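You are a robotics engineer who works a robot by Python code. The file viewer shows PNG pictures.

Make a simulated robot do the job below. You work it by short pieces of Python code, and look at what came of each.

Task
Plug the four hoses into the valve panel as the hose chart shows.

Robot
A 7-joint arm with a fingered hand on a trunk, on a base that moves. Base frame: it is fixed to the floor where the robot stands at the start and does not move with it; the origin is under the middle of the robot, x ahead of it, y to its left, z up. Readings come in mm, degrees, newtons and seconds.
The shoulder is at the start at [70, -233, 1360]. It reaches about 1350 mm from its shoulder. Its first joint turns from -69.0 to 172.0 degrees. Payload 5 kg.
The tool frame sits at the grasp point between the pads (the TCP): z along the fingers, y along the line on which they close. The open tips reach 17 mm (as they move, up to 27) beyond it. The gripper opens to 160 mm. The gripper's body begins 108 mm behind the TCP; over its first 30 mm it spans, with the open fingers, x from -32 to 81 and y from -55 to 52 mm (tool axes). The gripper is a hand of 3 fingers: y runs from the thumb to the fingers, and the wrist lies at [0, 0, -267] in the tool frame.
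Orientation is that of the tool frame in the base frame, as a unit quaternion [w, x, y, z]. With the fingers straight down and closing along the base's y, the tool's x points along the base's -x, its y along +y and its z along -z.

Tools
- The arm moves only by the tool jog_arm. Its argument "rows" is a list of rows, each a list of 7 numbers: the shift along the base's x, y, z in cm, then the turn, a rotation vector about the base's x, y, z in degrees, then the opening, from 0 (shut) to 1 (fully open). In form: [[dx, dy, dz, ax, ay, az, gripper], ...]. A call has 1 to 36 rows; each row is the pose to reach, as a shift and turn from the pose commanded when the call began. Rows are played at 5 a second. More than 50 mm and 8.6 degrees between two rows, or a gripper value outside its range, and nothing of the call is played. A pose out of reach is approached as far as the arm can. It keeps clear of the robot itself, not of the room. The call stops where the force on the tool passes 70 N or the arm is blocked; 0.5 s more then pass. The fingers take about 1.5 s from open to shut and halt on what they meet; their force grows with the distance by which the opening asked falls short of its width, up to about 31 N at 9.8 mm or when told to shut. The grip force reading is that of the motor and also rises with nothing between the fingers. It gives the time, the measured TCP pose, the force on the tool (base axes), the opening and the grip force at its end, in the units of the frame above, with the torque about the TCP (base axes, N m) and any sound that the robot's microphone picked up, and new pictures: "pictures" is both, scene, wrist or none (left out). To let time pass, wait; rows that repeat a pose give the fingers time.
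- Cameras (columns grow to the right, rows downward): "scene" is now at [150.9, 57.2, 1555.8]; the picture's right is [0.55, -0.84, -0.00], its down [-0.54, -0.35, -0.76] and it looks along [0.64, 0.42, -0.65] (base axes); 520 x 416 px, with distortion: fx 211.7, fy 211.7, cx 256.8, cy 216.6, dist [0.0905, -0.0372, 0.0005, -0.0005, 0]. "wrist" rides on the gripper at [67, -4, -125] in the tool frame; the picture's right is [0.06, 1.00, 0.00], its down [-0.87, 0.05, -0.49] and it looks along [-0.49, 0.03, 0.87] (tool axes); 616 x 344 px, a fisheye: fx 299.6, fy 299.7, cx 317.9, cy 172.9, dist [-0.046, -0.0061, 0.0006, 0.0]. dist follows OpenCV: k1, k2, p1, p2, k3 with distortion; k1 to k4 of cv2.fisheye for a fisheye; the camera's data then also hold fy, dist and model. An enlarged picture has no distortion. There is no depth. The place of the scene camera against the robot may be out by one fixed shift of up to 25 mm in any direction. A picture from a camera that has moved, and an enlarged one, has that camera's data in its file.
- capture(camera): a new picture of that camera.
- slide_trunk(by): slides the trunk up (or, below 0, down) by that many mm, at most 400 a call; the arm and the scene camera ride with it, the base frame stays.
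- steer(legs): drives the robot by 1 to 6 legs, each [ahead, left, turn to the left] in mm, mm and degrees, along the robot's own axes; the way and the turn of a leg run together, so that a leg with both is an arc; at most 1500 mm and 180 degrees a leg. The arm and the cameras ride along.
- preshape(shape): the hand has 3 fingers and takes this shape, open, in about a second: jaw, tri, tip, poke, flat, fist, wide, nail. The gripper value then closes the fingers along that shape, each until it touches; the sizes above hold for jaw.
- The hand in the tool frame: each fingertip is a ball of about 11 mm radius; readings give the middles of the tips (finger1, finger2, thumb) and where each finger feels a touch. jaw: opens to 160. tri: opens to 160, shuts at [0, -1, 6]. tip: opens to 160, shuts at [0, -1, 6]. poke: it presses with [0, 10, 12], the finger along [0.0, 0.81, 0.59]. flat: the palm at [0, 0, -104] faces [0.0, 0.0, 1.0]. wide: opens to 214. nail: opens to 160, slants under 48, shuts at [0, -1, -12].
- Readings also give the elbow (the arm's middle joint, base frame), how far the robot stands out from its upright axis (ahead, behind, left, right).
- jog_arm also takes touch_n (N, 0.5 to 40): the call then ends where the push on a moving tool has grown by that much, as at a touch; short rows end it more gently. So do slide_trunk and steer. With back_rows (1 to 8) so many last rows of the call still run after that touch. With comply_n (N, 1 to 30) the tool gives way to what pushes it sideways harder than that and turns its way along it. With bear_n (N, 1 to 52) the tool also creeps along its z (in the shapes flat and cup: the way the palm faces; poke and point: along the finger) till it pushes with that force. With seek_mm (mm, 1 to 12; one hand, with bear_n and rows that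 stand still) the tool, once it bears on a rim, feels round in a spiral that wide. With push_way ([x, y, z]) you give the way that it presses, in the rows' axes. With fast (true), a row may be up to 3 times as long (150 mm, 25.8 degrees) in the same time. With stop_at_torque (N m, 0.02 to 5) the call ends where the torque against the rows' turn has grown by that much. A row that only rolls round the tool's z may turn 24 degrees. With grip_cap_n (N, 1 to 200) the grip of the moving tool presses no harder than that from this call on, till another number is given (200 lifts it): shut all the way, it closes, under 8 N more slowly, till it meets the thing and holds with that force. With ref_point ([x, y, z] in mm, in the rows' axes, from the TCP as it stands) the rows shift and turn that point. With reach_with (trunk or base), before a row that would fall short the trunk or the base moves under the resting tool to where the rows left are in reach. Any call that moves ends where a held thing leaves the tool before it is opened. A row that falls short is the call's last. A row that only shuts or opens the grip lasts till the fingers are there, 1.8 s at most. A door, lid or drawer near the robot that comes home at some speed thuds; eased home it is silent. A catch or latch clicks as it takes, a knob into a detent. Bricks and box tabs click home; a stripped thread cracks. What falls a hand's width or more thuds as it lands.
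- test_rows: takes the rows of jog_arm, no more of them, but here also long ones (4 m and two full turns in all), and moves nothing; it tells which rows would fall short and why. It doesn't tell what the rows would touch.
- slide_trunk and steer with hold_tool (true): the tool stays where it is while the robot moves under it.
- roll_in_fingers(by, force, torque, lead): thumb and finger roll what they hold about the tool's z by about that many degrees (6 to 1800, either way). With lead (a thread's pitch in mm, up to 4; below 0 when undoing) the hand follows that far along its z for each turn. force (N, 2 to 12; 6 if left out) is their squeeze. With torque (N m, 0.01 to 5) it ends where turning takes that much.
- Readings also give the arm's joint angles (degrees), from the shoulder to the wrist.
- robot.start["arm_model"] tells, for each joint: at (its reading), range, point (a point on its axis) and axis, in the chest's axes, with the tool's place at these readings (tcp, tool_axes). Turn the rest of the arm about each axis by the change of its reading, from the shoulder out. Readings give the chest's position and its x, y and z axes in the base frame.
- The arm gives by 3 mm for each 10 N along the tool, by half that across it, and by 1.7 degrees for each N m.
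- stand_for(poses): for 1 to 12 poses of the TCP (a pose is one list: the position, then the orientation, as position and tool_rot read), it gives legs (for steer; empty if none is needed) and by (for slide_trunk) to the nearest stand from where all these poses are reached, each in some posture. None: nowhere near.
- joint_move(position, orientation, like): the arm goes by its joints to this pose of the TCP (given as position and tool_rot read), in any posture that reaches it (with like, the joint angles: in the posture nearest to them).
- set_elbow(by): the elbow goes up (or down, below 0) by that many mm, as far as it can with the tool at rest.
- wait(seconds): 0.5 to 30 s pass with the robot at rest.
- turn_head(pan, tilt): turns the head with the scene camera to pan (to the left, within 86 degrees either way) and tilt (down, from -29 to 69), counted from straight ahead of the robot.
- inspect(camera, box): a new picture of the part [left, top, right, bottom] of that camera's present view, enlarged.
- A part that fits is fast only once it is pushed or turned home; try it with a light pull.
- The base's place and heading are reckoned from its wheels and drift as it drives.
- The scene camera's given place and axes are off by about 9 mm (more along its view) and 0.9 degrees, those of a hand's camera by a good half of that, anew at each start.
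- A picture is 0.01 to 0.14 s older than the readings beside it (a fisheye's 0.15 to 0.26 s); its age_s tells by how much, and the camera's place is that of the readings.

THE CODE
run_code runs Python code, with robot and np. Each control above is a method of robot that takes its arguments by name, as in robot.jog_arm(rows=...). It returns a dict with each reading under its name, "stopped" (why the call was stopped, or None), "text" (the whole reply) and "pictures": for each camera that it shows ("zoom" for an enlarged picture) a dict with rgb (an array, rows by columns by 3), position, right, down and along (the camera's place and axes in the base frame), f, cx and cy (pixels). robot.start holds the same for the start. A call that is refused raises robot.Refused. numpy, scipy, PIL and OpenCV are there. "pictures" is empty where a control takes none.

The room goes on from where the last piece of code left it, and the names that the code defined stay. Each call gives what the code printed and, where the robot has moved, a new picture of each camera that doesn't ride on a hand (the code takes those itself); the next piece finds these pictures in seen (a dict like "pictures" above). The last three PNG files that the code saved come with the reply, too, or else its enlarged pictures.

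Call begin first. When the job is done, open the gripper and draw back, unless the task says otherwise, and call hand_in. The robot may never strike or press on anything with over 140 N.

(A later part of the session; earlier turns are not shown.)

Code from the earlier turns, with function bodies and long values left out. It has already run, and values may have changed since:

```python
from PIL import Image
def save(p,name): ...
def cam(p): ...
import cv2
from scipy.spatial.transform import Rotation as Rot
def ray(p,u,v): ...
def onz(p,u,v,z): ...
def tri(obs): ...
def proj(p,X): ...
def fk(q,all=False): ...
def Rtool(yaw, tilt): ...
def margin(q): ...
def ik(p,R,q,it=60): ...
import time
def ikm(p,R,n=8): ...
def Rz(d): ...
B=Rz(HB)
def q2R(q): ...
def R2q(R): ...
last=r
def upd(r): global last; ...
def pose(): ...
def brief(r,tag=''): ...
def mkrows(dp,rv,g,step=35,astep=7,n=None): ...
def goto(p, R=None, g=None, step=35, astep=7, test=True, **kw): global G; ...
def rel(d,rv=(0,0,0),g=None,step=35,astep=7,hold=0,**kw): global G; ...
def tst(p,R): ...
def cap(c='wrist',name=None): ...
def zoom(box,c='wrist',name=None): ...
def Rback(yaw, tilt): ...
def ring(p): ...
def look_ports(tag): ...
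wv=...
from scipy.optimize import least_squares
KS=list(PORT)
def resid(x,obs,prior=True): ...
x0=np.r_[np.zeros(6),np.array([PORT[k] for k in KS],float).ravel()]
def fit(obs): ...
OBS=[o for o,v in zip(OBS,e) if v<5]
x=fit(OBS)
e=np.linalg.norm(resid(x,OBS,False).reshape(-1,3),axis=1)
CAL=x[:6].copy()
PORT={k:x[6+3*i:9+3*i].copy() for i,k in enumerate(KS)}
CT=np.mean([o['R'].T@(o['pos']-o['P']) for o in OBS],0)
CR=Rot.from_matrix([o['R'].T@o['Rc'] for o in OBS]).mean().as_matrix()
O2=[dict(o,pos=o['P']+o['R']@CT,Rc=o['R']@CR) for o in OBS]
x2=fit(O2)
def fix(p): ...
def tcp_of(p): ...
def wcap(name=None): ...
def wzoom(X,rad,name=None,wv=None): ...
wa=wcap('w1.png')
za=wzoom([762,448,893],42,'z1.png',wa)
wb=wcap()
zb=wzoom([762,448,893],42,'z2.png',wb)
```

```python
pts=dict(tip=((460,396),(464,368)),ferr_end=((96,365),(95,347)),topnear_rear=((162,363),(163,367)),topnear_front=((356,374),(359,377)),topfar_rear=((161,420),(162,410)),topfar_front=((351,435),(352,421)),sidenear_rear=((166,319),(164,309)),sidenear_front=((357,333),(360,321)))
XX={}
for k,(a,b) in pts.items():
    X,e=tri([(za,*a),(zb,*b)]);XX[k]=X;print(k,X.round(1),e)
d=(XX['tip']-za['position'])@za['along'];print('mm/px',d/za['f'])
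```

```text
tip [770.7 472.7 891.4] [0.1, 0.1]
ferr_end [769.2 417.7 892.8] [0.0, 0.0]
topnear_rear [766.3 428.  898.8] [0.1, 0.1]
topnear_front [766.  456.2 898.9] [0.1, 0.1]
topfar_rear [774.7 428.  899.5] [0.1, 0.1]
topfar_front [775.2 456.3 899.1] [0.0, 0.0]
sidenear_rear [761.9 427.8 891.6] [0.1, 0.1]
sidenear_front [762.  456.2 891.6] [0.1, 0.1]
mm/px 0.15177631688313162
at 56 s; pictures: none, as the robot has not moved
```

```python
ZT=884.2;ZA=891.7
brief(goto([720,300,1080],Rback(0,5)))
for nm,p,yaw in [('yR',[607,20,902],-80),('yL',[610,475,902],100),('gL',[770,435,902],100),('gR',[765,-20,902],-80),('rR',[868,-20,902],-80),('bL',[805,520,902],100),('A',[898,355,963],10),('D',[898,144,963],10),('VENT',[898,40,1068],10),('BLAST',[898,460,1068],10),('high',[780,100,1400],10)]:
    print(nm,tst(p,Rback(yaw,5))['text'].split('fingertips')[0])
```

```text
t 58.0 pos(b) [ 719.9  297.5 1081.5] F(b) [-0.3 -0.5  0.2] T(b) [0.05 0.04 0.02] w 160.0 gf 0.1 q [116, 30, -115, 114, -70, 10, 81] STOP: None {}
yR every row is in reach

yL every row is in reach

gL every row is in reach

gR every row is in reach

rR every row is in reach

bL every row is in reach

A every row is in reach

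D every row is in reach

VENT every row is in reach

BLAST every row is in reach

high every row is in reach
at 58 s; pictures: scene
```

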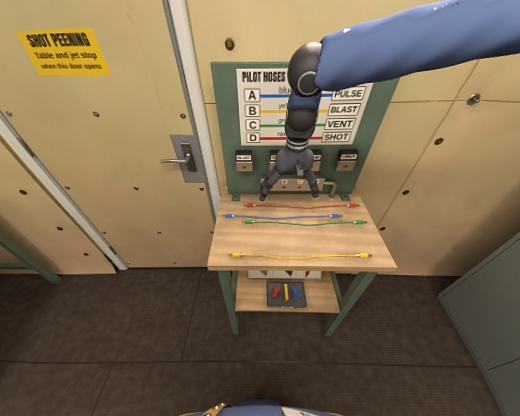

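```python
brief(goto([615,25,1020],Rback(-90,0),g=0.2));upd(robot.wait(seconds=0.5))
wa=wcap('w1.png');za=wzoom([610,15,892],45,'z1.png',wa)
robot.turn_head(pan=-30,tilt=42)
s=cap('scene');c=proj(s,B@np.array([615,25,1160]))[0]
zs=zoom([c[0]-70,c[1]-70,c[0]+70,c[1]+70],'scene','z2.png')
print(last['fingertips'])
```

```text
t 61.0 pos(b) [ 613.8   25.6 1019.4] F(b) [ 0.6 -0.   0.3] T(b) [0. 0. 0.] w 31.9 gf 0.0 q [116, 60, -120, 123, -77, 7, 151] STOP: None {}
[[15.7, 25.5, 5.9], [-14.9, 25.8, 6.1], [-0.3, -27.5, 5.3]]
at 63 s; pictures: scene, w1.png, z1.png, z2.png
```

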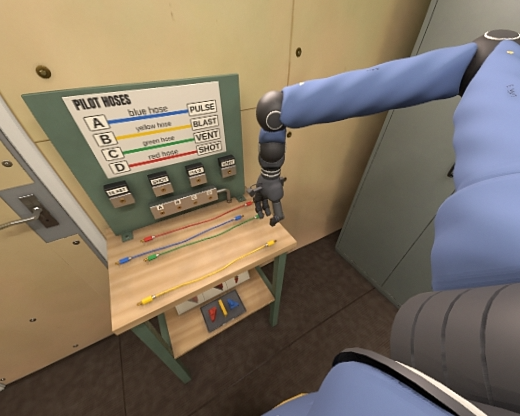

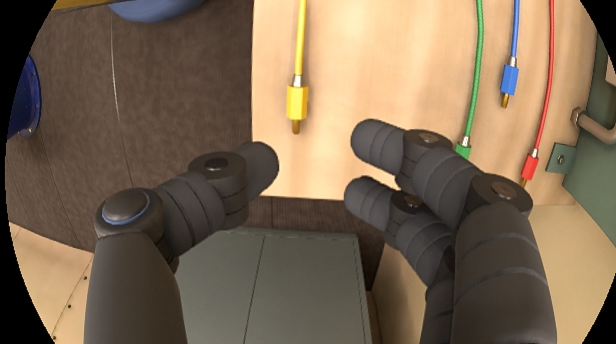

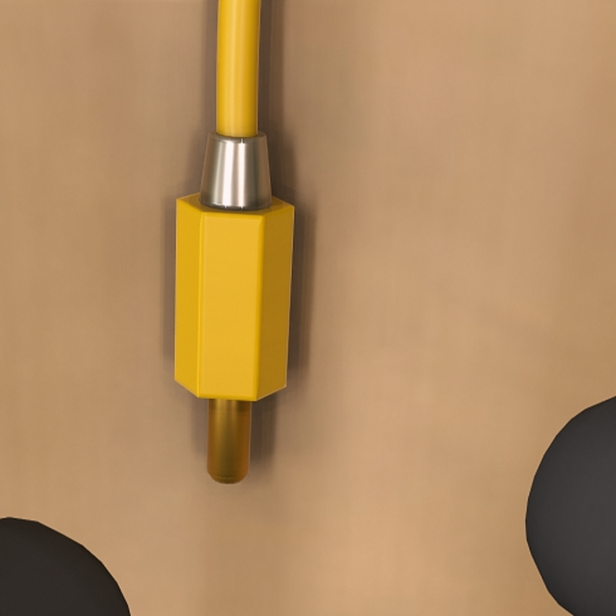

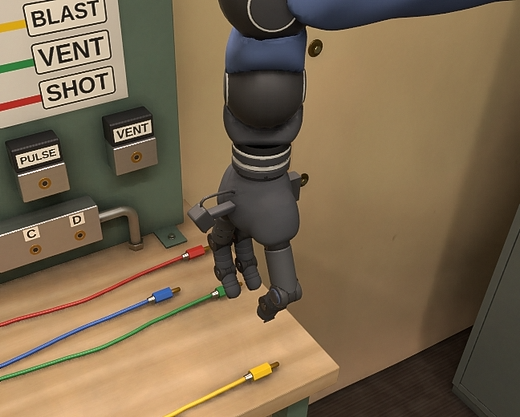

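```python
def plug_from_corners(z,rear,front):
    a=np.mean([onz(z,*p,ZA) for p in rear],0);b=np.mean([onz(z,*p,ZA) for p in front],0)
    n=(b-a);L=np.linalg.norm(n);n/=L
    print('len',L.round(1),'width',np.linalg.norm(onz(z,*rear[0],ZA)-onz(z,*rear[1],ZA)).round(1))
    return (a+b)/2+14*n,np.degrees(np.arctan2(n[1],n[0]))
def plug_lines(O,Rp):
    L=[];ang=np.radians(np.arange(7)*60);c=np.radians(np.arange(25)*15)
    hexa=lambda s:np.c_[np.full(7,s),8.66*np.cos(ang),8.66*np.sin(ang)]
    circ=lambda s,r:np.c_[np.full(25,s),r*np.cos(c),r*np.sin(c)]
    L+=[hexa(0),hexa(-28),circ(15,3.5),circ(-38,3.8)]
    L+=[np.array([hexa(0)[i],hexa(-28)[i]]) for i in range(6)]
    return [O+l@Rp.T for l in L]
def draw(p,lines,name,col=(255,0,255),im=None):
    im=p['rgb'].copy() if im is None else im
    for l in lines:
        cv2.polylines(im,[np.round(proj(p,l)*16).astype(np.int32)],False,col,1,cv2.LINE_AA,4)
    if name: Image.fromarray(im).save(name)
    return im
def grasp_pose(O,yaw,psi=10,tilt=0,back=12,roll=0):
    # O: centre of the plug's front face. returns TCP position (z so that the lowest ball just meets the table), R
    n=Rz(yaw)[:,0];m=Rz(yaw)[:,1]
    R=Rot.from_rotvec(n*roll,degrees=True).as_matrix()@Rback(yaw+psi,tilt)
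    F=R@[-15,18,6];T=R@[0,-19.5,5.4];Rr=R@[15,18,6]
    p=O+n*(-back-F@n)-m*((F+T)@m)/2
    p[2]=ZT+11-min(F[2],T[2],Rr[2])
    return p,R
O,yaw=plug_from_corners(za,[(175,203),(294,207)],[(174,379),(287,385)]);print(O,yaw)
p,R=grasp_pose(O,yaw,10,0);print(p)
brief(goto(p+[0,0,25],R,g=0.2));upd(robot.wait(seconds=0.5))
wa=wcap('w1.png');za=wzoom(O+[0,14,0],45,None,wa);draw(za,plug_lines(O,Rz(yaw)),'z1.png');print(tcp_of(wa)[0])
```

```text
len 27.6 width 17.9
[597.72407606   5.04889832 891.7       ] -89.76823201943962
[597.06467283  28.69287351 901.2       ]
 t 64.0 pos(b) [596.8  30.6 926.1] F(b) [0.3 1.1 0.9] T(b) [-0.    0.04  0.06] w 31.9 gf 0.0 q [109, 60, -124, 124, -70, -2, 141] STOP: None {}
[597.54394107  30.47572109 927.00845267]
at 65 s; pictures: scene, w1.png, z1.png
```

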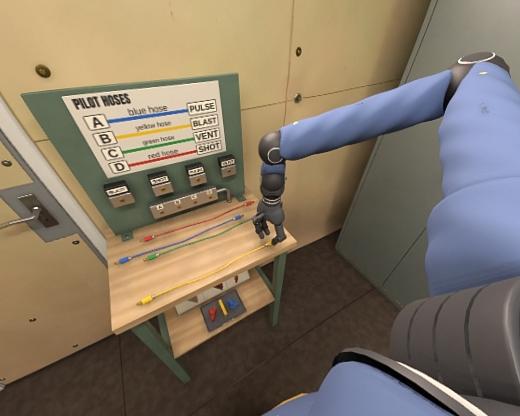

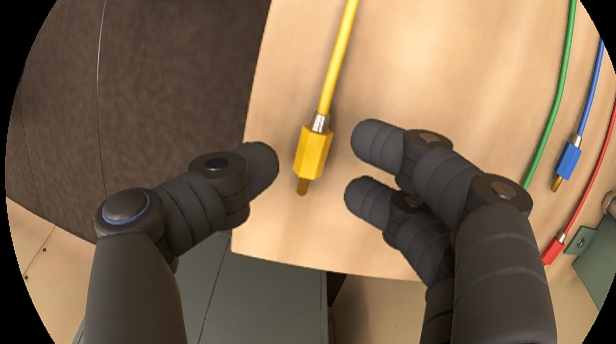

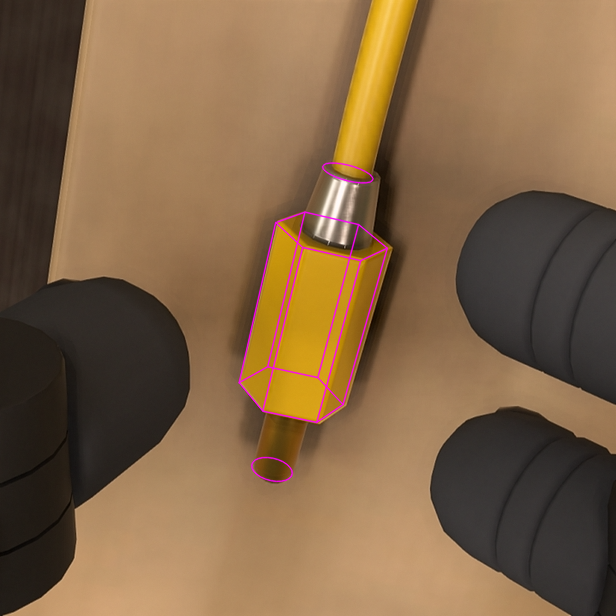

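```python
def ball_lines(p,tips=None):
    P,Rt=tcp_of(p);L=[]
    for t in (tips or last['fingertips']):
        c=P+Rt@np.array(t);v=c-p['position'];v/=np.linalg.norm(v)
        e1=np.cross(v,[0.3,0.5,0.1]);e1/=np.linalg.norm(e1);e2=np.cross(v,e1);a=np.radians(np.arange(37)*10)
        L.append(c+11*(np.outer(np.cos(a),e1)+np.outer(np.sin(a),e2)))
    return L
cur=tcp_of(wa)[0]
r=rel([p[0]-cur[0],p[1]-cur[1],-17]);brief(r)
r=rel([0,0,-14],step=1.5,touch_n=2.5);brief(r);print(r['text'])
upd(robot.wait(seconds=0.5));brief(last)
wa=wcap();za=wzoom(O+[0,20,0],45,None,wa);draw(za,plug_lines(O,Rz(yaw))+ball_lines(za),'z1.png');print(tcp_of(wa)[0])
```

```text
t 65.8 pos(b) [599.7  27.1 908.7] F(b) [-0.1  0.  -0.3] T(b) [-0.01 -0.01  0.03] w 31.9 gf 0.0 q [107, 60, -124, 123, -70, -3, 140] STOP: None {}
 t 68.4 pos(b) [598.1  28.  898.3] F(b) [-0.  -0.1  0.2] T(b) [-0.    0.04  0.  ] w 32.0 gf 0.1 q [107, 60, -125, 123, -68, -4, 140] STOP: stopped in row 10: the force on the tool changed by as much as was asked; the commanded pose now lies on the row's line, as far along as the tool got {'touch': [None, None, [-1.6, -30.0, 19.4]]}
time: 68.4
position: [577.0, 159.8, 898.3]
tool_rot: [0.0, 0.552, 0.834, 0.003]
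force: [0.0, -0.1, 0.2]
wrist_torque: [-0.01, 0.04, 0.0]
grip_width: 32.0
grasp_force: 0.1
shape: jaw
fingertips: [[15.7, 25.5, 5.9], [-14.9, 25.8, 6.1], [-0.3, -27.5, 5.3]]
touch: [-, -, [-1.6, -30.0, 19.4]]
joint angles: [106.7, 59.6, -125.0, 122.6, -68.1, -4.2, 139.5]
elbow: [431.3, -205.9, 1423.1]
joints allow a turn about the tool's z of: [30.0, -310.0]
trunk travel left (down, up): [-745.0, 195.0]
robot x, y, heading: [-86.3, 395.4, 13.1]
stands out: [675.0, 280.0, 280.0, 805.0]
chest position: [-82.3, 389.3, 1354.7]
chest axes: [[0.9751, 0.2216, -0.0036], [-0.2216, 0.9751, 0.0051], [0.0047, -0.0041, 1.0]]
head pan, tilt: [-30.0, 42.0]
stopped in row 10: the force on the tool changed by as much as was asked; the commanded pose now lies on the row's line, as far along as the tool got
 t 68.9 pos(b) [597.9  27.9 898.2] F(b) [-0.6 -0.5  0.8] T(b) [ 0.03  0.03 -0.03] w 32.6 gf 0.1 q [107, 60, -125, 123, -68, -4, 140] STOP: None {'touch': [None, [-16.8, 24.9, 19.6], [-2.0, -30.6, 17.7]]}
[598.46113744  26.10946368 897.78660994]
at 69 s; pictures: scene, z1.png
```

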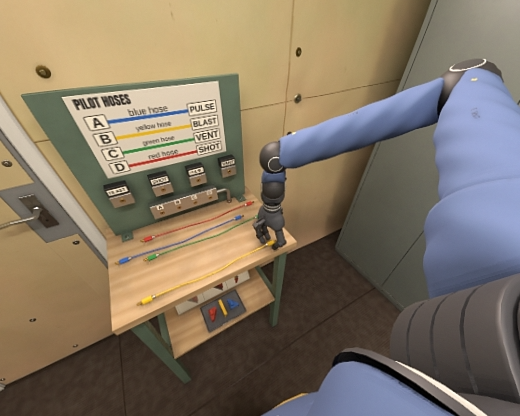

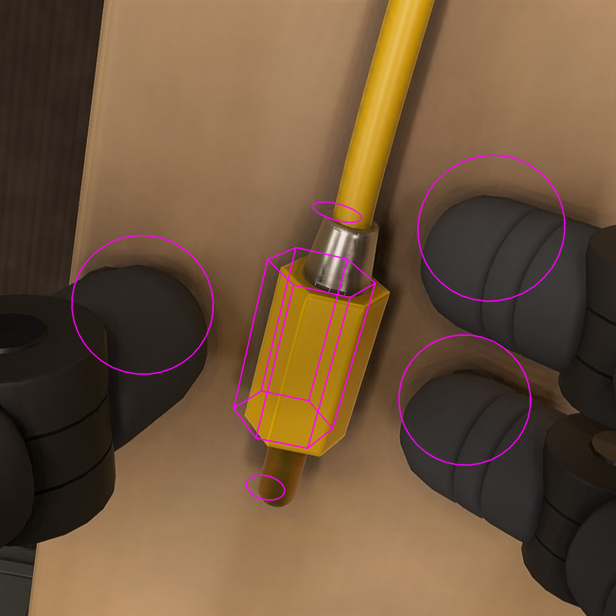

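```python
brief(rel([0,0,40]));brief(goto([700,200,960],Rback(-60,0)))
FT=[];ims=[]
for g in [0.1,0.45,0.9]:
    rel([0,0,0],g=g,hold=2);upd(robot.wait(seconds=1.0))
    wv=cap('wrist');
    tips=np.mean([robot.wait(seconds=0.5)['fingertips'] for _ in range(1)],0)
    fw=fix(wv);P,Rt=tcp_of(fw)
    for i,t in enumerate(tips):
        u,v=proj(fw,P+Rt@t)[0];v+=8
        z=zoom([u-38,v-38,u+38,v+38]);FT.append((g,i,t,z));ims.append(cv2.resize(z['rgb'],(400,400)))
Image.fromarray(np.vstack([np.hstack(ims[i*3:i*3+3]) for i in range(3)])).save('z1.png')
print([(f[0],f[1],f[2]) for f in FT])
```

```text
t 69.9 pos(b) [598.2  27.9 937.6] F(b) [0.6 1.  0.3] T(b) [ 0.07 -0.02 -0.03] w 32.4 gf 0.0 q [110, 60, -123, 124, -72, -1, 140] STOP: None {}
 t 71.7 pos(b) [698.7 201.2 959.9] F(b) [ 0.5 -0.6 -0.4] T(b) [ 0.01 -0.02 -0.01] w 32.7 gf 0.0 q [107, 38, -118, 113, -69, 5, 132] STOP: None {}
[(0.1, 0, array([14.3, 18.2,  5.9])), (0.1, 1, array([-15.4,  18. ,   6.4])), (0.1, 2, array([  0.1, -19.7,   5.6])), (0.45, 0, array([16.2, 45.9,  5.4])), (0.45, 1, array([-14.7,  46.3,   5.6])), (0.45, 2, array([  0.1, -46.7,   4.4])), (0.9, 0, array([15.1, 82.6,  6. ])), (0.9, 1, array([-14.4,  83.5,   6.5])), (0.9, 2, array([  0.3, -83.4,   5. ]))]
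at 81 s; pictures: scene, z1.png
```

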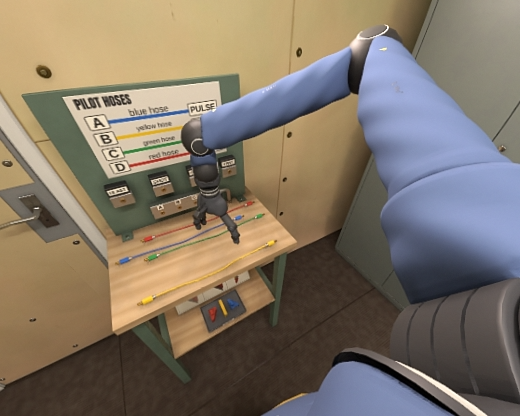

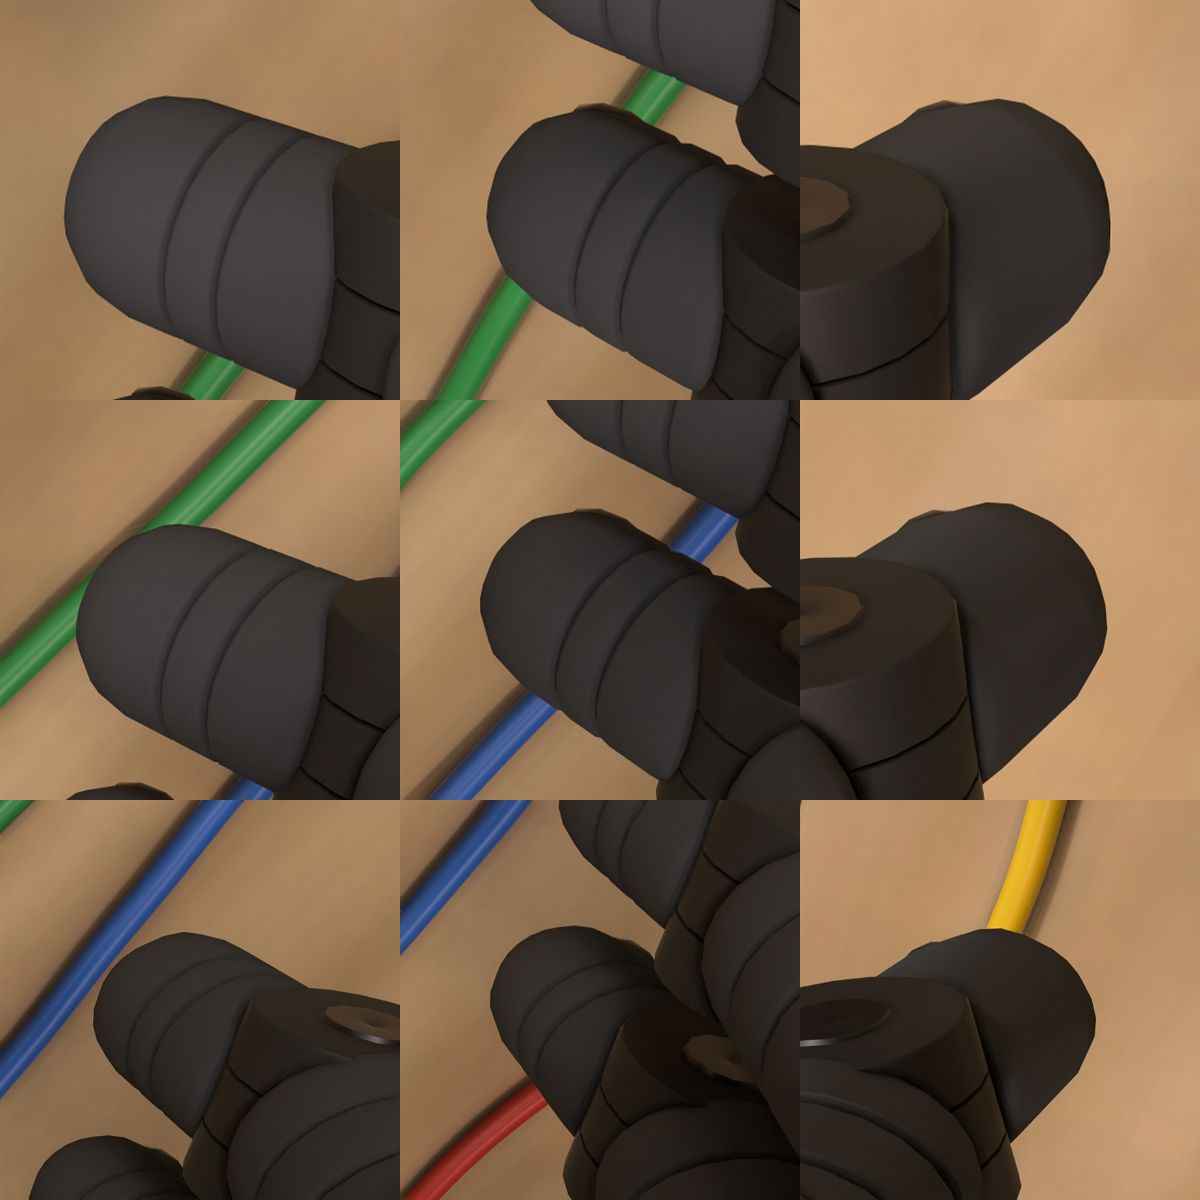

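```python
SIL=[[(165,96),(120,110),(80,158),(64,215),(85,282)],[(160,112),(115,143),(87,215),(103,272)],[(198,99),(250,116),(295,160),(310,228),(300,275)],
[(180,124),(120,145),(88,180),(76,230),(95,290)],[(165,111),(113,132),(80,203),(95,255)],[(188,102),(245,118),(290,165),(307,228),(280,295)],
[(184,132),(125,155),(93,218),(105,260)],[(174,125),(120,145),(90,198),(105,243)],[(202,128),(250,142),(283,180),(296,220),(278,268)]]
def sres(c,rf,rt):
    dr=Rot.from_rotvec(c[:3],degrees=True).as_matrix();out=[]
    o=CT+CR@c[3:6]
    for (g,i,t,z),pts in zip(FT,SIL):
        s=z['rgb'].shape[1]/400
        t=np.array([[15,t[1],6],[-15,t[1],6],[0,t[1],5.2]][i])
        for u,v in pts:
            d=CR@dr@np.array([((u+.5)*s-.5-z['cx'])/z['f'],((v+.5)*s-.5-z['cy'])/z['f'],1]);d/=np.linalg.norm(d)
            out.append(np.linalg.norm(np.cross(t-o,d))-(rt if i==2 else rf))
    return np.array(out)
s=least_squares(lambda y:np.r_[sres(y[:6],y[6],y[7]),(y[:3]-CAL[:3])*3],np.r_[CAL,10.5,10.5]);print('tips only',s.x.round(2),s.fun.std(),'cam in tool',CT+CR@s.x[3:6],'old',CT+CR@CAL[3:])
s2=least_squares(lambda y:np.r_[resid(y[:-2],OBS,False)/2,sres(y[:6],y[-2],y[-1])*1.5],np.r_[x,10.5,10.5]);y=s2.x
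print(y[:6].round(2),y[-2:],'cam in tool',CT+CR@y[3:6],np.sqrt((np.linalg.norm(resid(y[:-2],OBS,False).reshape(-1,3),axis=1)**2).mean()),sres(y[:6],y[-2],y[-1]).std())
for i,k in enumerate(KS): print(k,y[6+3*i:9+3*i].round(1))
```

```text
tips only [ 3.900e-01 -5.000e-02 -1.000e-02  2.910e+00 -2.830e+00  7.630e+00
  1.055e+01  1.142e+01] 0.2726750613493628 cam in tool [  65.45875022   -1.94636282 -117.23509933] old [  62.35868384   -2.70112364 -123.24967317]
[ 0.44 -0.03 -0.01  2.85 -2.68  7.48] [10.53532938 11.37476223] cam in tool [  65.39599835   -2.00850619 -117.43995873] 0.8022676328231568 0.27595670474430306
D [920.9 145.6 951.3]
C [922.3 215.9 950.6]
B [922.7 285.9 950.5]
A [922.7 356.  950.7]
VENT [ 923.    40.5 1055.9]
PULSE [ 922.5  180.7 1056. ]
SHOT [ 923.6  321.  1055.6]
BLAST [ 924.7  461.1 1055.4]
at 81 s; pictures: none, as the robot has not moved
```

```python
CAL=y[:6].copy();PORT={k:y[6+3*i:9+3*i].copy() for i,k in enumerate(KS)}
ZT=878.2;ZA=885.7
upd(robot.preshape(shape='nail'))
brief(goto([598,28,915],Rback(-80,0),g=0.18));rel([0,0,0],hold=3);upd(robot.wait(seconds=0.5));print(last['fingertips'])
wa=wcap('w1.png');za=wzoom([598,22,886],45,None,wa);draw(za,ball_lines(za),'z1.png');print(tcp_of(wa)[0])
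s=cap('scene');c=proj(s,B@np.array([598,28,930]))[0]
zs=zoom([c[0]-35,c[1]-35,c[0]+35,c[1]+25],'scene','z2.png')
```

```text
t 83.5 pos(b) [598.4  27.3 914.9] F(b) [ 0.7  0.5 -0.5] T(b) [ 0.04 -0.01 -0.01] w 68.7 gf 0.0 q [108, 60, -124, 123, -70, -2, 140] STOP: None {}
[[15.1, 24.4, -11.5], [-14.6, 25.4, -12.2], [0.1, -27.2, -12.9]]
[599.54001342  27.19614546 915.56842045]
at 85 s; pictures: scene, w1.png, z1.png, z2.png
```

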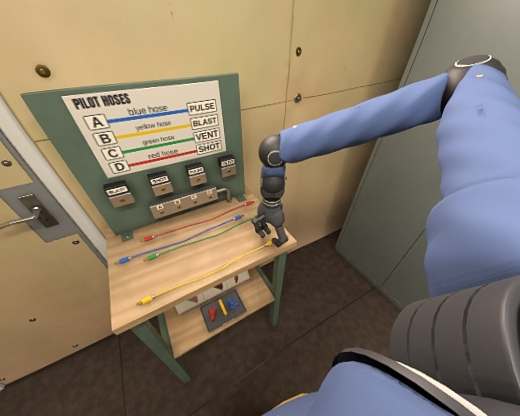

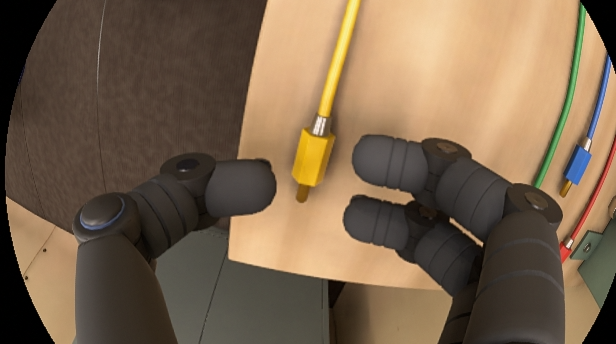

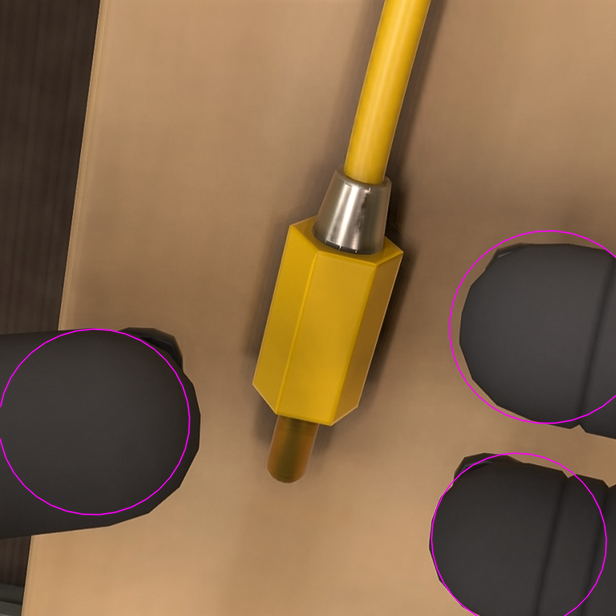

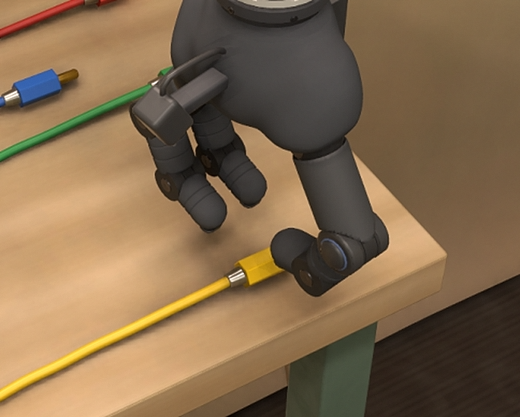

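```python
def grasp_pose(O,yaw,psi=10,tilt=0,back=12,roll=0):
    n=Rz(yaw)[:,0];m=Rz(yaw)[:,1]
    R=Rot.from_rotvec(n*roll,degrees=True).as_matrix()@Rback(yaw+psi,tilt)
    F=R@[-15,18,-11.5];T=R@[0,-19.5,-12.7];Rr=R@[15,18,-11.5]
    p=O+n*(-back-F@n)-m*((F+T)@m)/2
    p[2]=ZT+12-min(F[2],T[2],Rr[2])
    return p,R
O,yaw=plug_from_corners(za,[(289,225),(403,252)],[(252,385),(358,407)]);print(O,yaw)
p,R=grasp_pose(O,yaw,10,0);print(p)
cur=tcp_of(wa)[0]
r=rel([p[0]-cur[0],p[1]-cur[1],p[2]+8-cur[2]]);brief(r)
r=rel([0,0,-14],step=1.5,touch_n=2.5);brief(r)
upd(robot.wait(seconds=0.5));brief(last);print(last['fingertips'])
wa=wcap();za=wzoom(O+[0,20,0],45,None,wa);draw(za,plug_lines(O,Rz(yaw))+ball_lines(za),'z1.png');print(tcp_of(wa)[0])
```

```text
len 28.4 width 17.9
[600.19365965   7.62965148 885.7       ] -89.95856579060866
[599.61280403  31.27568671 878.7       ]
 t 85.9 pos(b) [598.1  30.5 887.5] F(b) [ 0.6 -0.   0.5] T(b) [ 0.   -0.03  0.04] w 29.7 gf 0.2 q [105, 59, -125, 122, -67, -5, 139] STOP: None {}
 t 88.1 pos(b) [598.5  30.7 879.1] F(b) [ 0.7 -0.3 -0.4] T(b) [0.02 0.04 0.  ] w 29.7 gf 0.1 q [104, 59, -125, 121, -67, -6, 139] STOP: stopped in row 8: the force on the tool changed by as much as was asked; the commanded pose now lies on the row's line, as far along as the tool got {}
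 t 88.6 pos(b) [598.5  30.7 879.2] F(b) [-0.2  0.2 -0.5] T(b) [-0.   -0.01 -0.01] w 29.7 gf 0.0 q [104, 59, -125, 121, -67, -6, 139] STOP: None {}
[[15.1, 24.4, -11.5], [-14.6, 25.4, -12.2], [0.0, -25.8, -12.9]]
[598.12091755  29.64250962 878.92235764]
at 89 s; pictures: scene, z1.png
```

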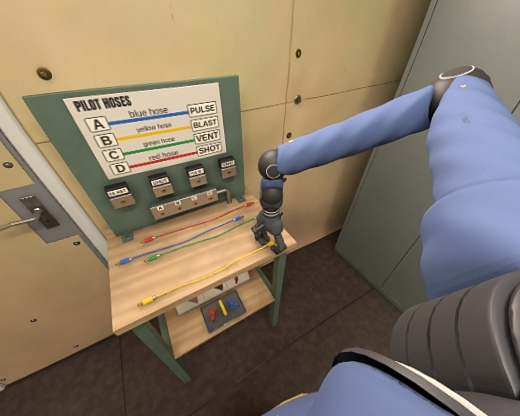

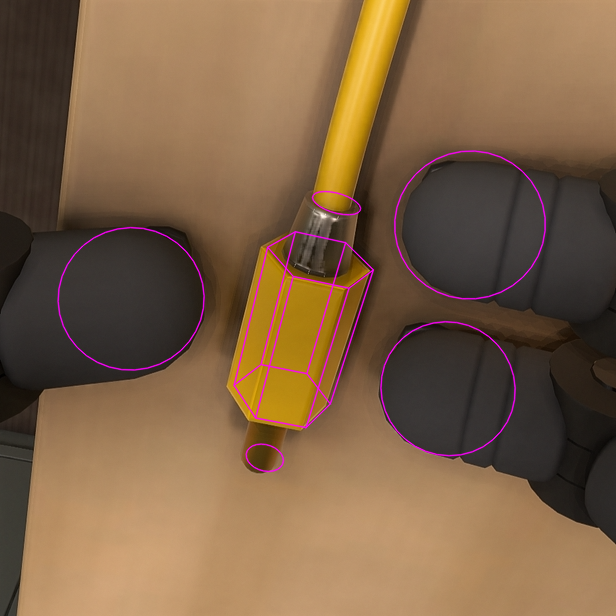

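```python
r=rel([0,0,0],hold=2,bear_n=3);brief(r)
r=rel([0,0,0],g=0,hold=4,bear_n=3,grip_cap_n=5);brief(r);print(r['fingertips'])
def hz(name=None,rad=42):
    wv=wcap();P,Rt=tcp_of(wv);return wzoom(P+Rt@[-5,0,-9],rad,name,wv)
z1=hz('z1.png')
r=rel([0,0,24],step=6);brief(r);print(r['fingertips'])
z2=hz('z2.png')
s=cap('scene');c=proj(s,B@np.array([598,28,915]))[0]
zs=zoom([c[0]-25,c[1]-20,c[0]+25,c[1]+20],'scene','z3.png')
```

```text
t 89.6 pos(b) [598.2  30.5 878. ] F(b) [-0.9  1.1  4.1] T(b) [ 0.01 -0.01 -0.02] w 29.6 gf 0.1 q [104, 59, -125, 121, -67, -6, 139] STOP: None {'touch': [[13.8, 19.1, -2.1], [-16.8, 19.3, -2.1], [0.4, -26.0, -1.9]]}
 t 91.1 pos(b) [597.9  30.2 877.5] F(b) [-0.2  0.7  1.3] T(b) [-0.01 -0.02 -0.02] w 12.8 gf 5.2 q [104, 59, -125, 121, -67, -6, 139] STOP: None {'touch': [[15.4, 9.4, -8.1], [-13.6, 9.1, -7.9], [-1.1, -9.6, -10.4]]}
[[15.2, 14.7, -12.3], [-15.0, 16.1, -13.9], [-0.2, -20.0, -13.8]]
 t 92.4 pos(b) [598.5  31.4 901.3] F(b) [-1.3  0.5 -0.3] T(b) [ 0.01 -0.    0.  ] w 7.2 gf 4.9 q [105, 59, -124, 122, -69, -4, 140] STOP: None {'touch': [[8.9, 4.9, -1.9], [-12.0, 6.7, -5.5], [-4.9, -7.5, -4.4]]}
[[15.5, 12.6, -12.0], [-14.9, 14.0, -11.3], [-0.1, -16.8, -12.8]]
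at 92 s; pictures: scene, z1.png, z2.png, z3.png
```

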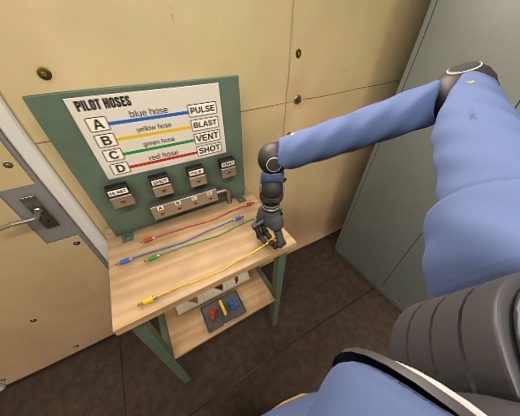

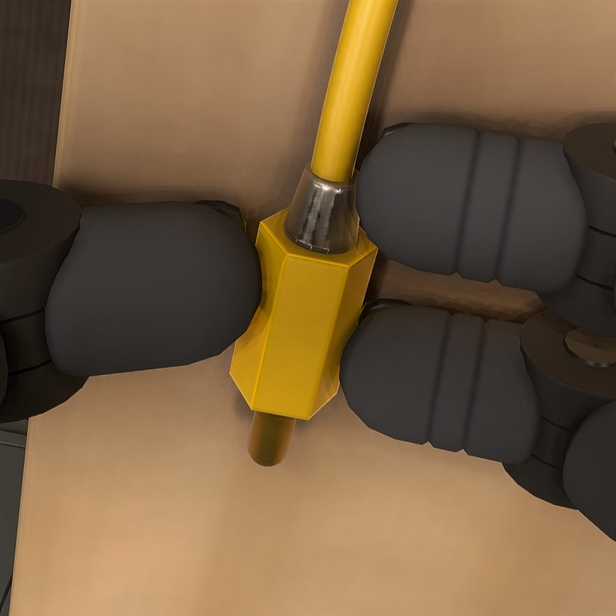

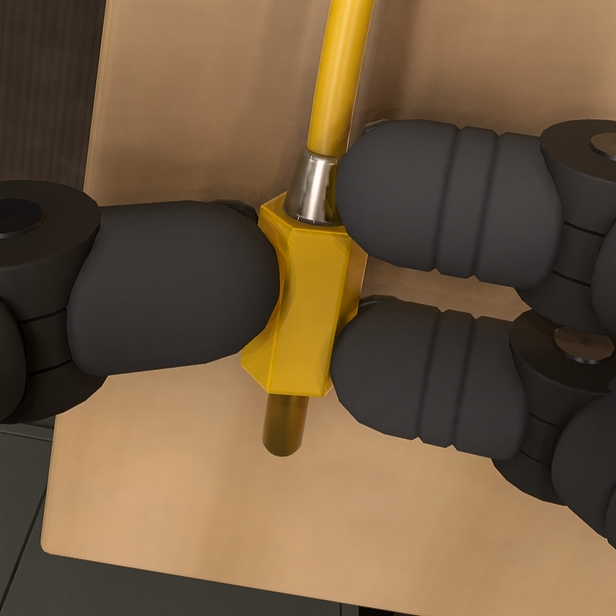

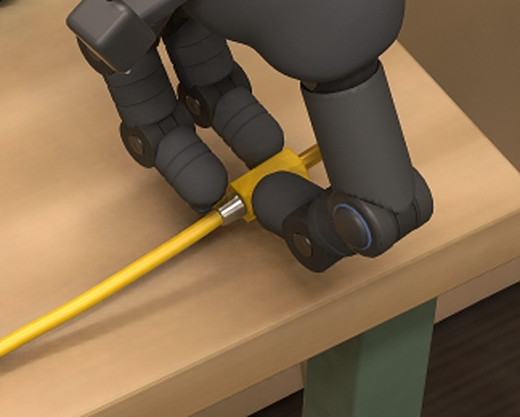

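```python
from scipy.optimize import minimize
from scipy.ndimage import map_coordinates,gaussian_filter
ANG=np.radians(np.arange(6)*60);HX=np.c_[8.66*np.cos(ANG),8.66*np.sin(ANG)]
def model_edges(camp):
    # camp: camera position in the plug frame -> visible segments
    S=[];vis=[]
    for i in range(6):
        mid=(HX[i]+HX[(i+1)%6])/2;vis.append((camp[1:]-mid)@mid>0)
    rear=camp[0]<-28;front=camp[0]>0
    for i in range(6):
        j=(i+1)%6
        if vis[i] or vis[i-1]: S.append((np.r_[-28,HX[i]],np.r_[0,HX[i]],14))
        if vis[i] or front: S.append((np.r_[0,HX[i]],np.r_[0,HX[j]],7))
        if vis[i] or (rear and (vis[i-1] or vis[j])): S.append((np.r_[-28,HX[i]],np.r_[-28,HX[j]],7))
    e=camp[1:]/np.linalg.norm(camp[1:]);s=np.array([-e[1],e[0]])
    for sg in(1,-1):
        S.append((np.r_[5,sg*3.5*s],np.r_[14,sg*3.5*s],8))
        S.append((np.r_[-37,sg*3.9*s],np.r_[-30,sg*4.8*s],5))
    a=np.radians(np.linspace(-60,60,5));sgn=1 if camp[0]<16 else -1
    arc=[np.r_[15.6,3.0*(sgn*e*np.cos(t)+s*np.sin(t))] for t in a]
    for k in range(4): S.append((arc[k],arc[k+1],2))
    return S
def pin(p,X):
    X=(np.array(X)-p['position'])@np.array([p['right'],p['down'],p['along']]).T
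    return X[...,:2]/X[...,2:]*p['f']+[p['cx'],p['cy']]
def fit_plug(z,O,Rp,free=(1,1,1,1,1,1),rolls=(0,15,30,45),sigs=(7,3.5,1.5),nose=True):
    im=np.log(z['rgb'].astype(float)+25);free=np.array(free,bool)
    mx=z['rgb'].max(2).astype(float);mn=z['rgb'].min(2)
    fing=(mx<110)&((mx-mn)<0.22*mx+3);fing=cv2.morphologyEx(fing.astype(np.uint8),cv2.MORPH_OPEN,np.ones((9,9),np.uint8));fing=cv2.dilate(fing,np.ones((5,5),np.uint8))>0
    GR={}
    for sg in sigs:
        gx=np.stack([gaussian_filter(im[...,c],sg,order=(0,1)) for c in range(3)],-1);gy=np.stack([gaussian_filter(im[...,c],sg,order=(1,0)) for c in range(3)],-1)
        if sg==sigs[0]: pass
        T=np.stack([(gx*gx).sum(-1),(gx*gy).sum(-1),(gy*gy).sum(-1)],0)*sg**2
        T[:,cv2.dilate(fing.astype(np.uint8),np.ones((int(sg*2)+1,)*2,np.uint8))>0]=0
        GR[sg]=T
    def po(v,O,Rp):
        w6=np.zeros(6);w6[free]=v
        Rn=Rp@Rot.from_rotvec(w6[3:]*[5,2.5,2.5],degrees=True).as_matrix()
        return O+Rp@w6[:3]+(Rp-Rn)@[-12,0,0],Rn
    def score(O,Rp,sg,S):
        P3,D3=S
        a=pin(z,O+P3@Rp.T);d=pin(z,O+(P3+D3*.1)@Rp.T)-a;d/=np.linalg.norm(d,axis=1)[:,None]+1e-9
        T=[map_coordinates(t,[a[:,1],a[:,0]],order=1) for t in GR[sg]]
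        g=np.sqrt(np.maximum(T[0]*d[:,1]**2-2*T[1]*d[:,0]*d[:,1]+T[2]*d[:,0]**2,0))
        return np.mean(np.sqrt(g+0.002))
    def samp(O,Rp):
        S=model_edges(Rp.T@(z['position']-O))
        if not nose: S=[s for s in S if s[0][0]<=0]
        return np.concatenate([a+np.outer((np.arange(n)+.5)/n,b-a) for a,b,n in S]),np.concatenate([np.tile((b-a)/np.linalg.norm(b-a),(n,1)) for a,b,n in S])
    res=[]
    for ro in rolls:
        Oc,Rc=np.array(O,float),Rp@Rot.from_euler('x',ro,degrees=True).as_matrix()
        for sg in sigs:
            S=samp(Oc,Rc);k=free.sum()
            for rep in range(2):
                s=minimize(lambda v:-score(*po(v,Oc,Rc),sg,S),np.zeros(k),method='Nelder-Mead',options=dict(initial_simplex=np.r_[np.zeros((1,k)),np.eye(k)*sg*.25*(1-2*rep)],xatol=.02,fatol=1e-5,maxfev=500))
                Oc,Rc=po(s.x,Oc,Rc)
        res.append((-s.fun,Oc,Rc))
    res.sort(key=lambda t:-t[0]);return res
def vis_lines(z,O,Rp): return [O+np.array([a,b])@Rp.T for a,b,n in model_edges(Rp.T@(z['position']-O))]
def ang(n): return np.round([np.degrees(np.arctan2(n[1],n[0])),np.degrees(np.arcsin(n[2]))],1)
def inhand(z,name=None,O_t=(-23,-4,-6),psi=10,Rp_t=None,rolls=(0,15,30,45),show=3):
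    P,Rt=tcp_of(z)
    Rp0=Rt@(Rp_t if Rp_t is not None else np.diag([-1,1,-1])@Rz(-psi))
    res=fit_plug(z,P+Rt@np.array(O_t),Rp0,rolls=rolls)
    for s,O,Rp in res[:show]: print(' score %.3f'%s,'O_tool',(Rt.T@(O-P)).round(1),'n_tool',(Rt.T@Rp[:,0]).round(3),'yaw,pitch',ang(Rp[:,0]),'tip',(O+16*Rp[:,0]).round(1))
    s,O,Rp=res[0]
    if name: draw(z,vis_lines(z,O,Rp),name)
    return Rt.T@(O-P),Rt.T@Rp
t=time.time()
h1=inhand(z1,'z1.png');h2=inhand(z2,'z2.png');print(time.time()-t)
```

```text
score 0.353 O_tool [-24.2  -3.8  -6.5] n_tool [-0.985 -0.173 -0.015] yaw,pitch [-90.    0.9] tip [599.7 -10.4 885.1]
 score 0.348 O_tool [-23.6  -4.   -6.9] n_tool [-0.989 -0.143 -0.028] yaw,pitch [-88.3   1.6] tip [599.9  -9.8 885.7]
 score 0.324 O_tool [-24.9  -3.3  -5.8] n_tool [-0.981 -0.192 -0.022] yaw,pitch [-91.1   1.3] tip [600.  -11.  884.4]
 score 0.345 O_tool [-22.1  -2.3  -5. ] n_tool [-0.993 -0.083 -0.086] yaw,pitch [-84.7   4.8] tip [601.5  -7.2 908.4]
 score 0.345 O_tool [-34.3  -3.3   9.5] n_tool [-0.961 -0.02  -0.277] yaw,pitch [-81.2  16. ] tip [603.6 -18.7 897. ]
 score 0.328 O_tool [-35.3  -2.    9.8] n_tool [-0.973 -0.131 -0.191] yaw,pitch [-87.6  10.9] tip [603.3 -20.  895.3]
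10.053141593933105
at 92 s; pictures: z1.png, z2.png
```

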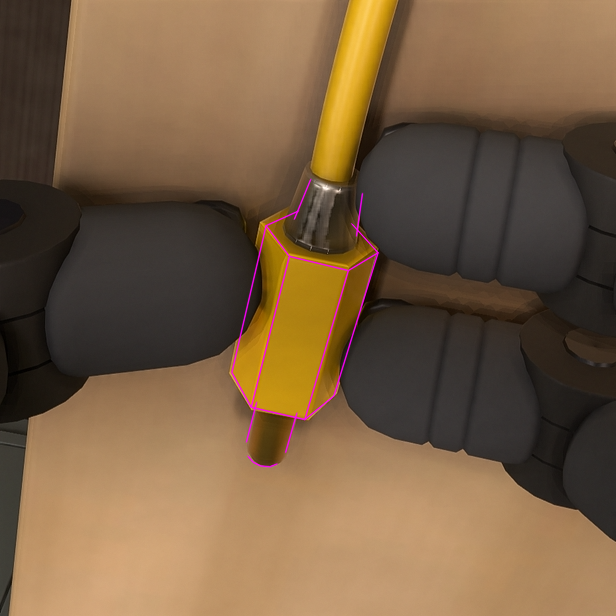

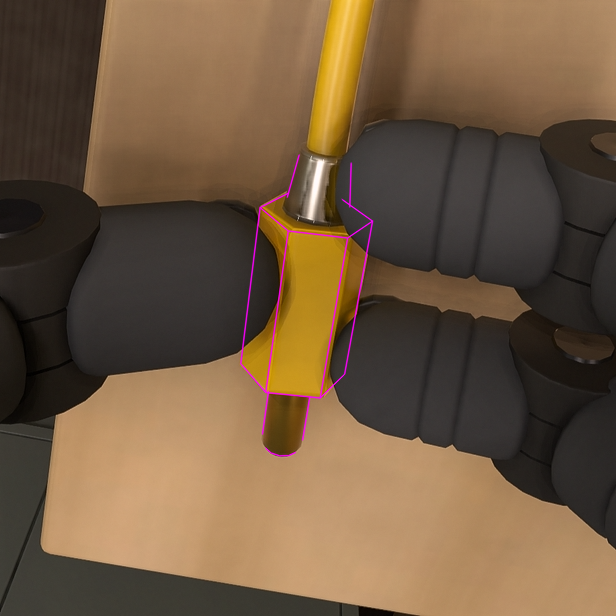

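```python
rel([0,0,-10],step=5)
ims=[]
for c in [8,12,18,25]:
    r=rel([0,0,0],g=0,hold=4,grip_cap_n=c);upd(robot.wait(seconds=1));brief(last,str(c));print(last['fingertips'])
    z=hz();ims.append(z['rgb'][100:500,110:510])
Image.fromarray(np.vstack([np.hstack(ims[:2]),np.hstack(ims[2:])])).save('z1.png')
s=cap('scene');c=proj(s,B@np.array([598,28,900]))[0]
zs=zoom([c[0]-25,c[1]-20,c[0]+25,c[1]+20],'scene','z3.png')
```

```text
8 t 95.5 pos(b) [598.4  31.4 891.8] F(b) [ 0.3 -0.8  0. ] T(b) [ 0.02 -0.   -0.01] w 6.2 gf 7.6 q [104, 59, -124, 122, -68, -5, 140] STOP: None {'touch': [[8.1, 5.7, -1.9], [-11.8, 5.6, -5.3], [-6.3, -8.3, -3.3]]}
[[15.5, 12.6, -12.0], [-15.8, 13.3, -10.9], [0.1, -16.8, -13.7]]
12 t 97.6 pos(b) [598.4  31.4 891.8] F(b) [ 1.  -0.   0.8] T(b) [-0.02 -0.01 -0.02] w 5.1 gf 11.6 q [104, 59, -124, 122, -68, -5, 140] STOP: None {'touch': [[8.9, 4.9, -0.7], [-12.4, 5.7, -4.4], [-4.6, -7.6, -2.9]]}
[[15.0, 11.8, -10.9], [-15.8, 13.3, -10.9], [0.1, -16.8, -13.7]]
18 t 99.7 pos(b) [598.4  31.4 891.8] F(b) [ 0.1 -0.1 -0.9] T(b) [ 0.    0.   -0.03] w 4.6 gf 18.8 q [104, 59, -124, 122, -68, -5, 140] STOP: None {'touch': [[9.3, 4.7, -1.7], [-12.0, 6.6, -4.4], [-3.5, -8.2, -3.4]]}
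[[15.0, 11.8, -10.9], [-15.8, 13.3, -10.9], [0.1, -16.8, -13.7]]
25 t 101.8 pos(b) [598.4  31.4 891.8] F(b) [-0.8  1.   0.3] T(b) [ 0.   -0.03  0.03] w 4.1 gf 25.3 q [104, 59, -124, 122, -68, -5, 140] STOP: None {'touch': [[8.6, 5.1, -2.4], [-11.8, 5.7, -3.1], [-2.7, -7.8, -3.0]]}
[[15.0, 11.8, -10.9], [-15.8, 13.3, -10.9], [0.1, -16.8, -13.7]]
at 102 s; pictures: scene, z1.png, z3.png
```

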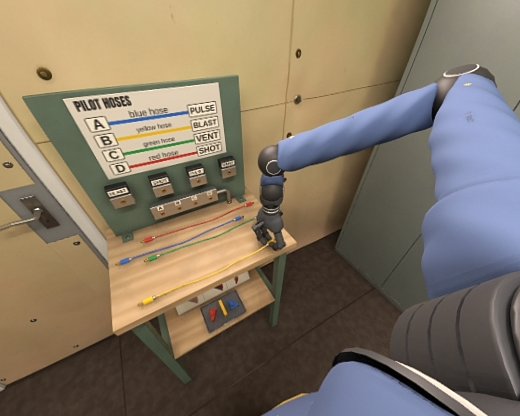

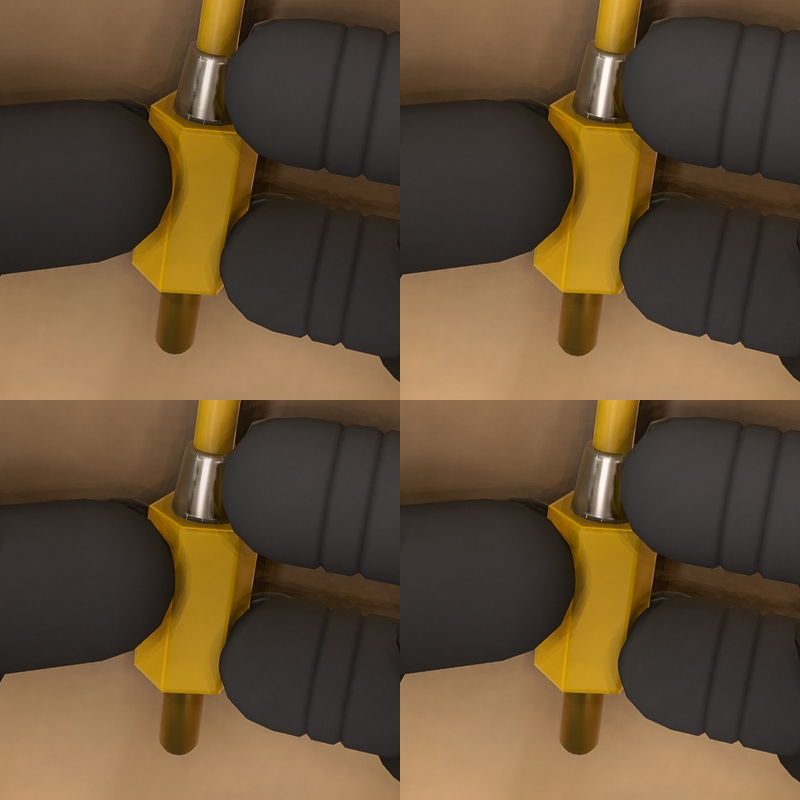

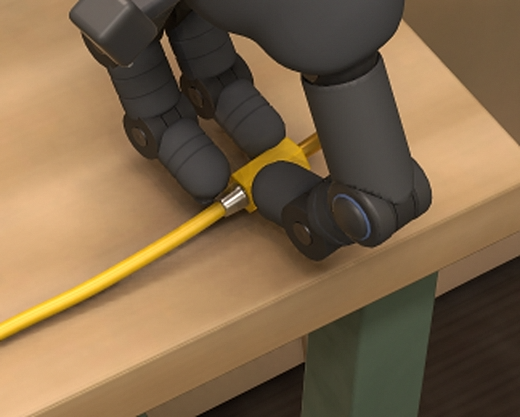

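```python
def sfix(p):
    q=dict(p)
    for k in('position','right','down','along'): q[k]=B.T@np.array(p[k])
    return q
def szoom(X,rad,name=None):
    s=sfix(cap('scene'));u,v=proj(s,X)[0];h=212*rad/np.linalg.norm(np.array(X)-s['position'])
    return sfix(zoom([u-h*1.25,v-h,u+h*1.25,v+h],'scene',name))
robot.turn_head(pan=-35,tilt=48)
zs=szoom([598,28,895],45,'z1.png');print(zs['f'],zs['position'])
zw=hz('z2.png')
```

```text
2942.6 [ 141.83452709  337.6680425  1540.        ]
at 103 s; pictures: scene, z1.png, z2.png
```

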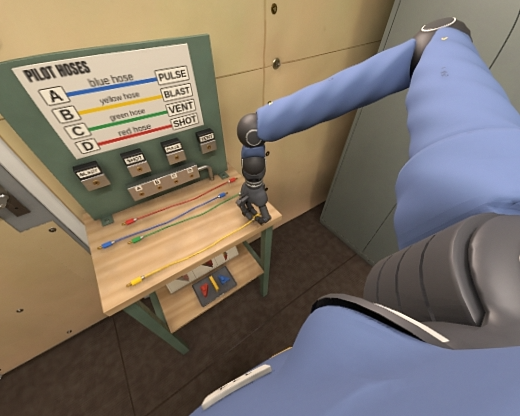

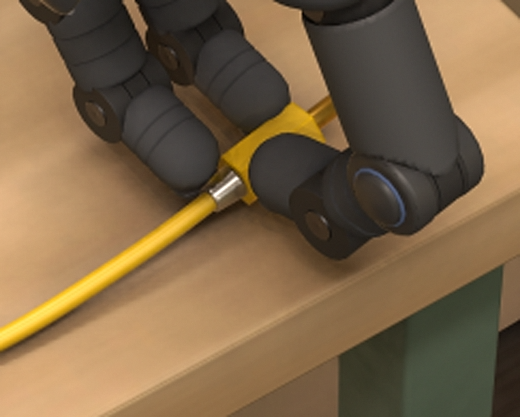

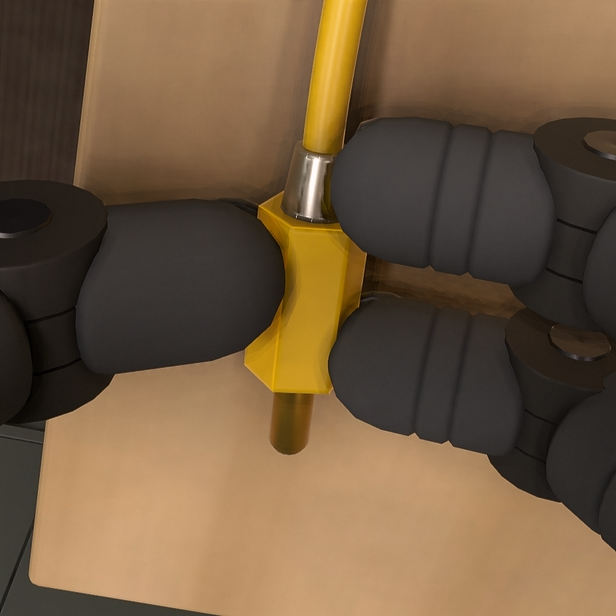

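```python
def axis2(z1,a1,b1,z2,a2,b2):
    n1=np.cross(ray(z1,*a1)[1],ray(z1,*b1)[1]);n2=np.cross(ray(z2,*a2)[1],ray(z2,*b2)[1])
    d=np.cross(n1,n2);d/=np.linalg.norm(d)
    if d@(ray(z1,*b1)[1]-ray(z1,*a1)[1])<0:d=-d
    return d
d=axis2(zw,(320,147),(288,445),zs,(214,196),(331,105));print(d,ang(d))
# length constraint: ferrule end to tip is 54 mm
o,r1=ray(zw,320,146);o,r2=ray(zw,288,445)
sol=np.linalg.lstsq(np.c_[-r1,r2],d*53.5,rcond=None)[0];P,Rt=tcp_of(zw)
print(Rt.T@(o+r1*sol[0]-P),Rt.T@(o+r2*sol[1]-P))
```

```text
[ 0.13191633 -0.98606874  0.10132385] [-82.4   5.8]
[ 1.67380741e+01  3.22374414e-03 -2.24797190e+00] [-36.43503445  -2.29978772  -7.68757049]
at 103 s; pictures: none, as the robot has not moved
```

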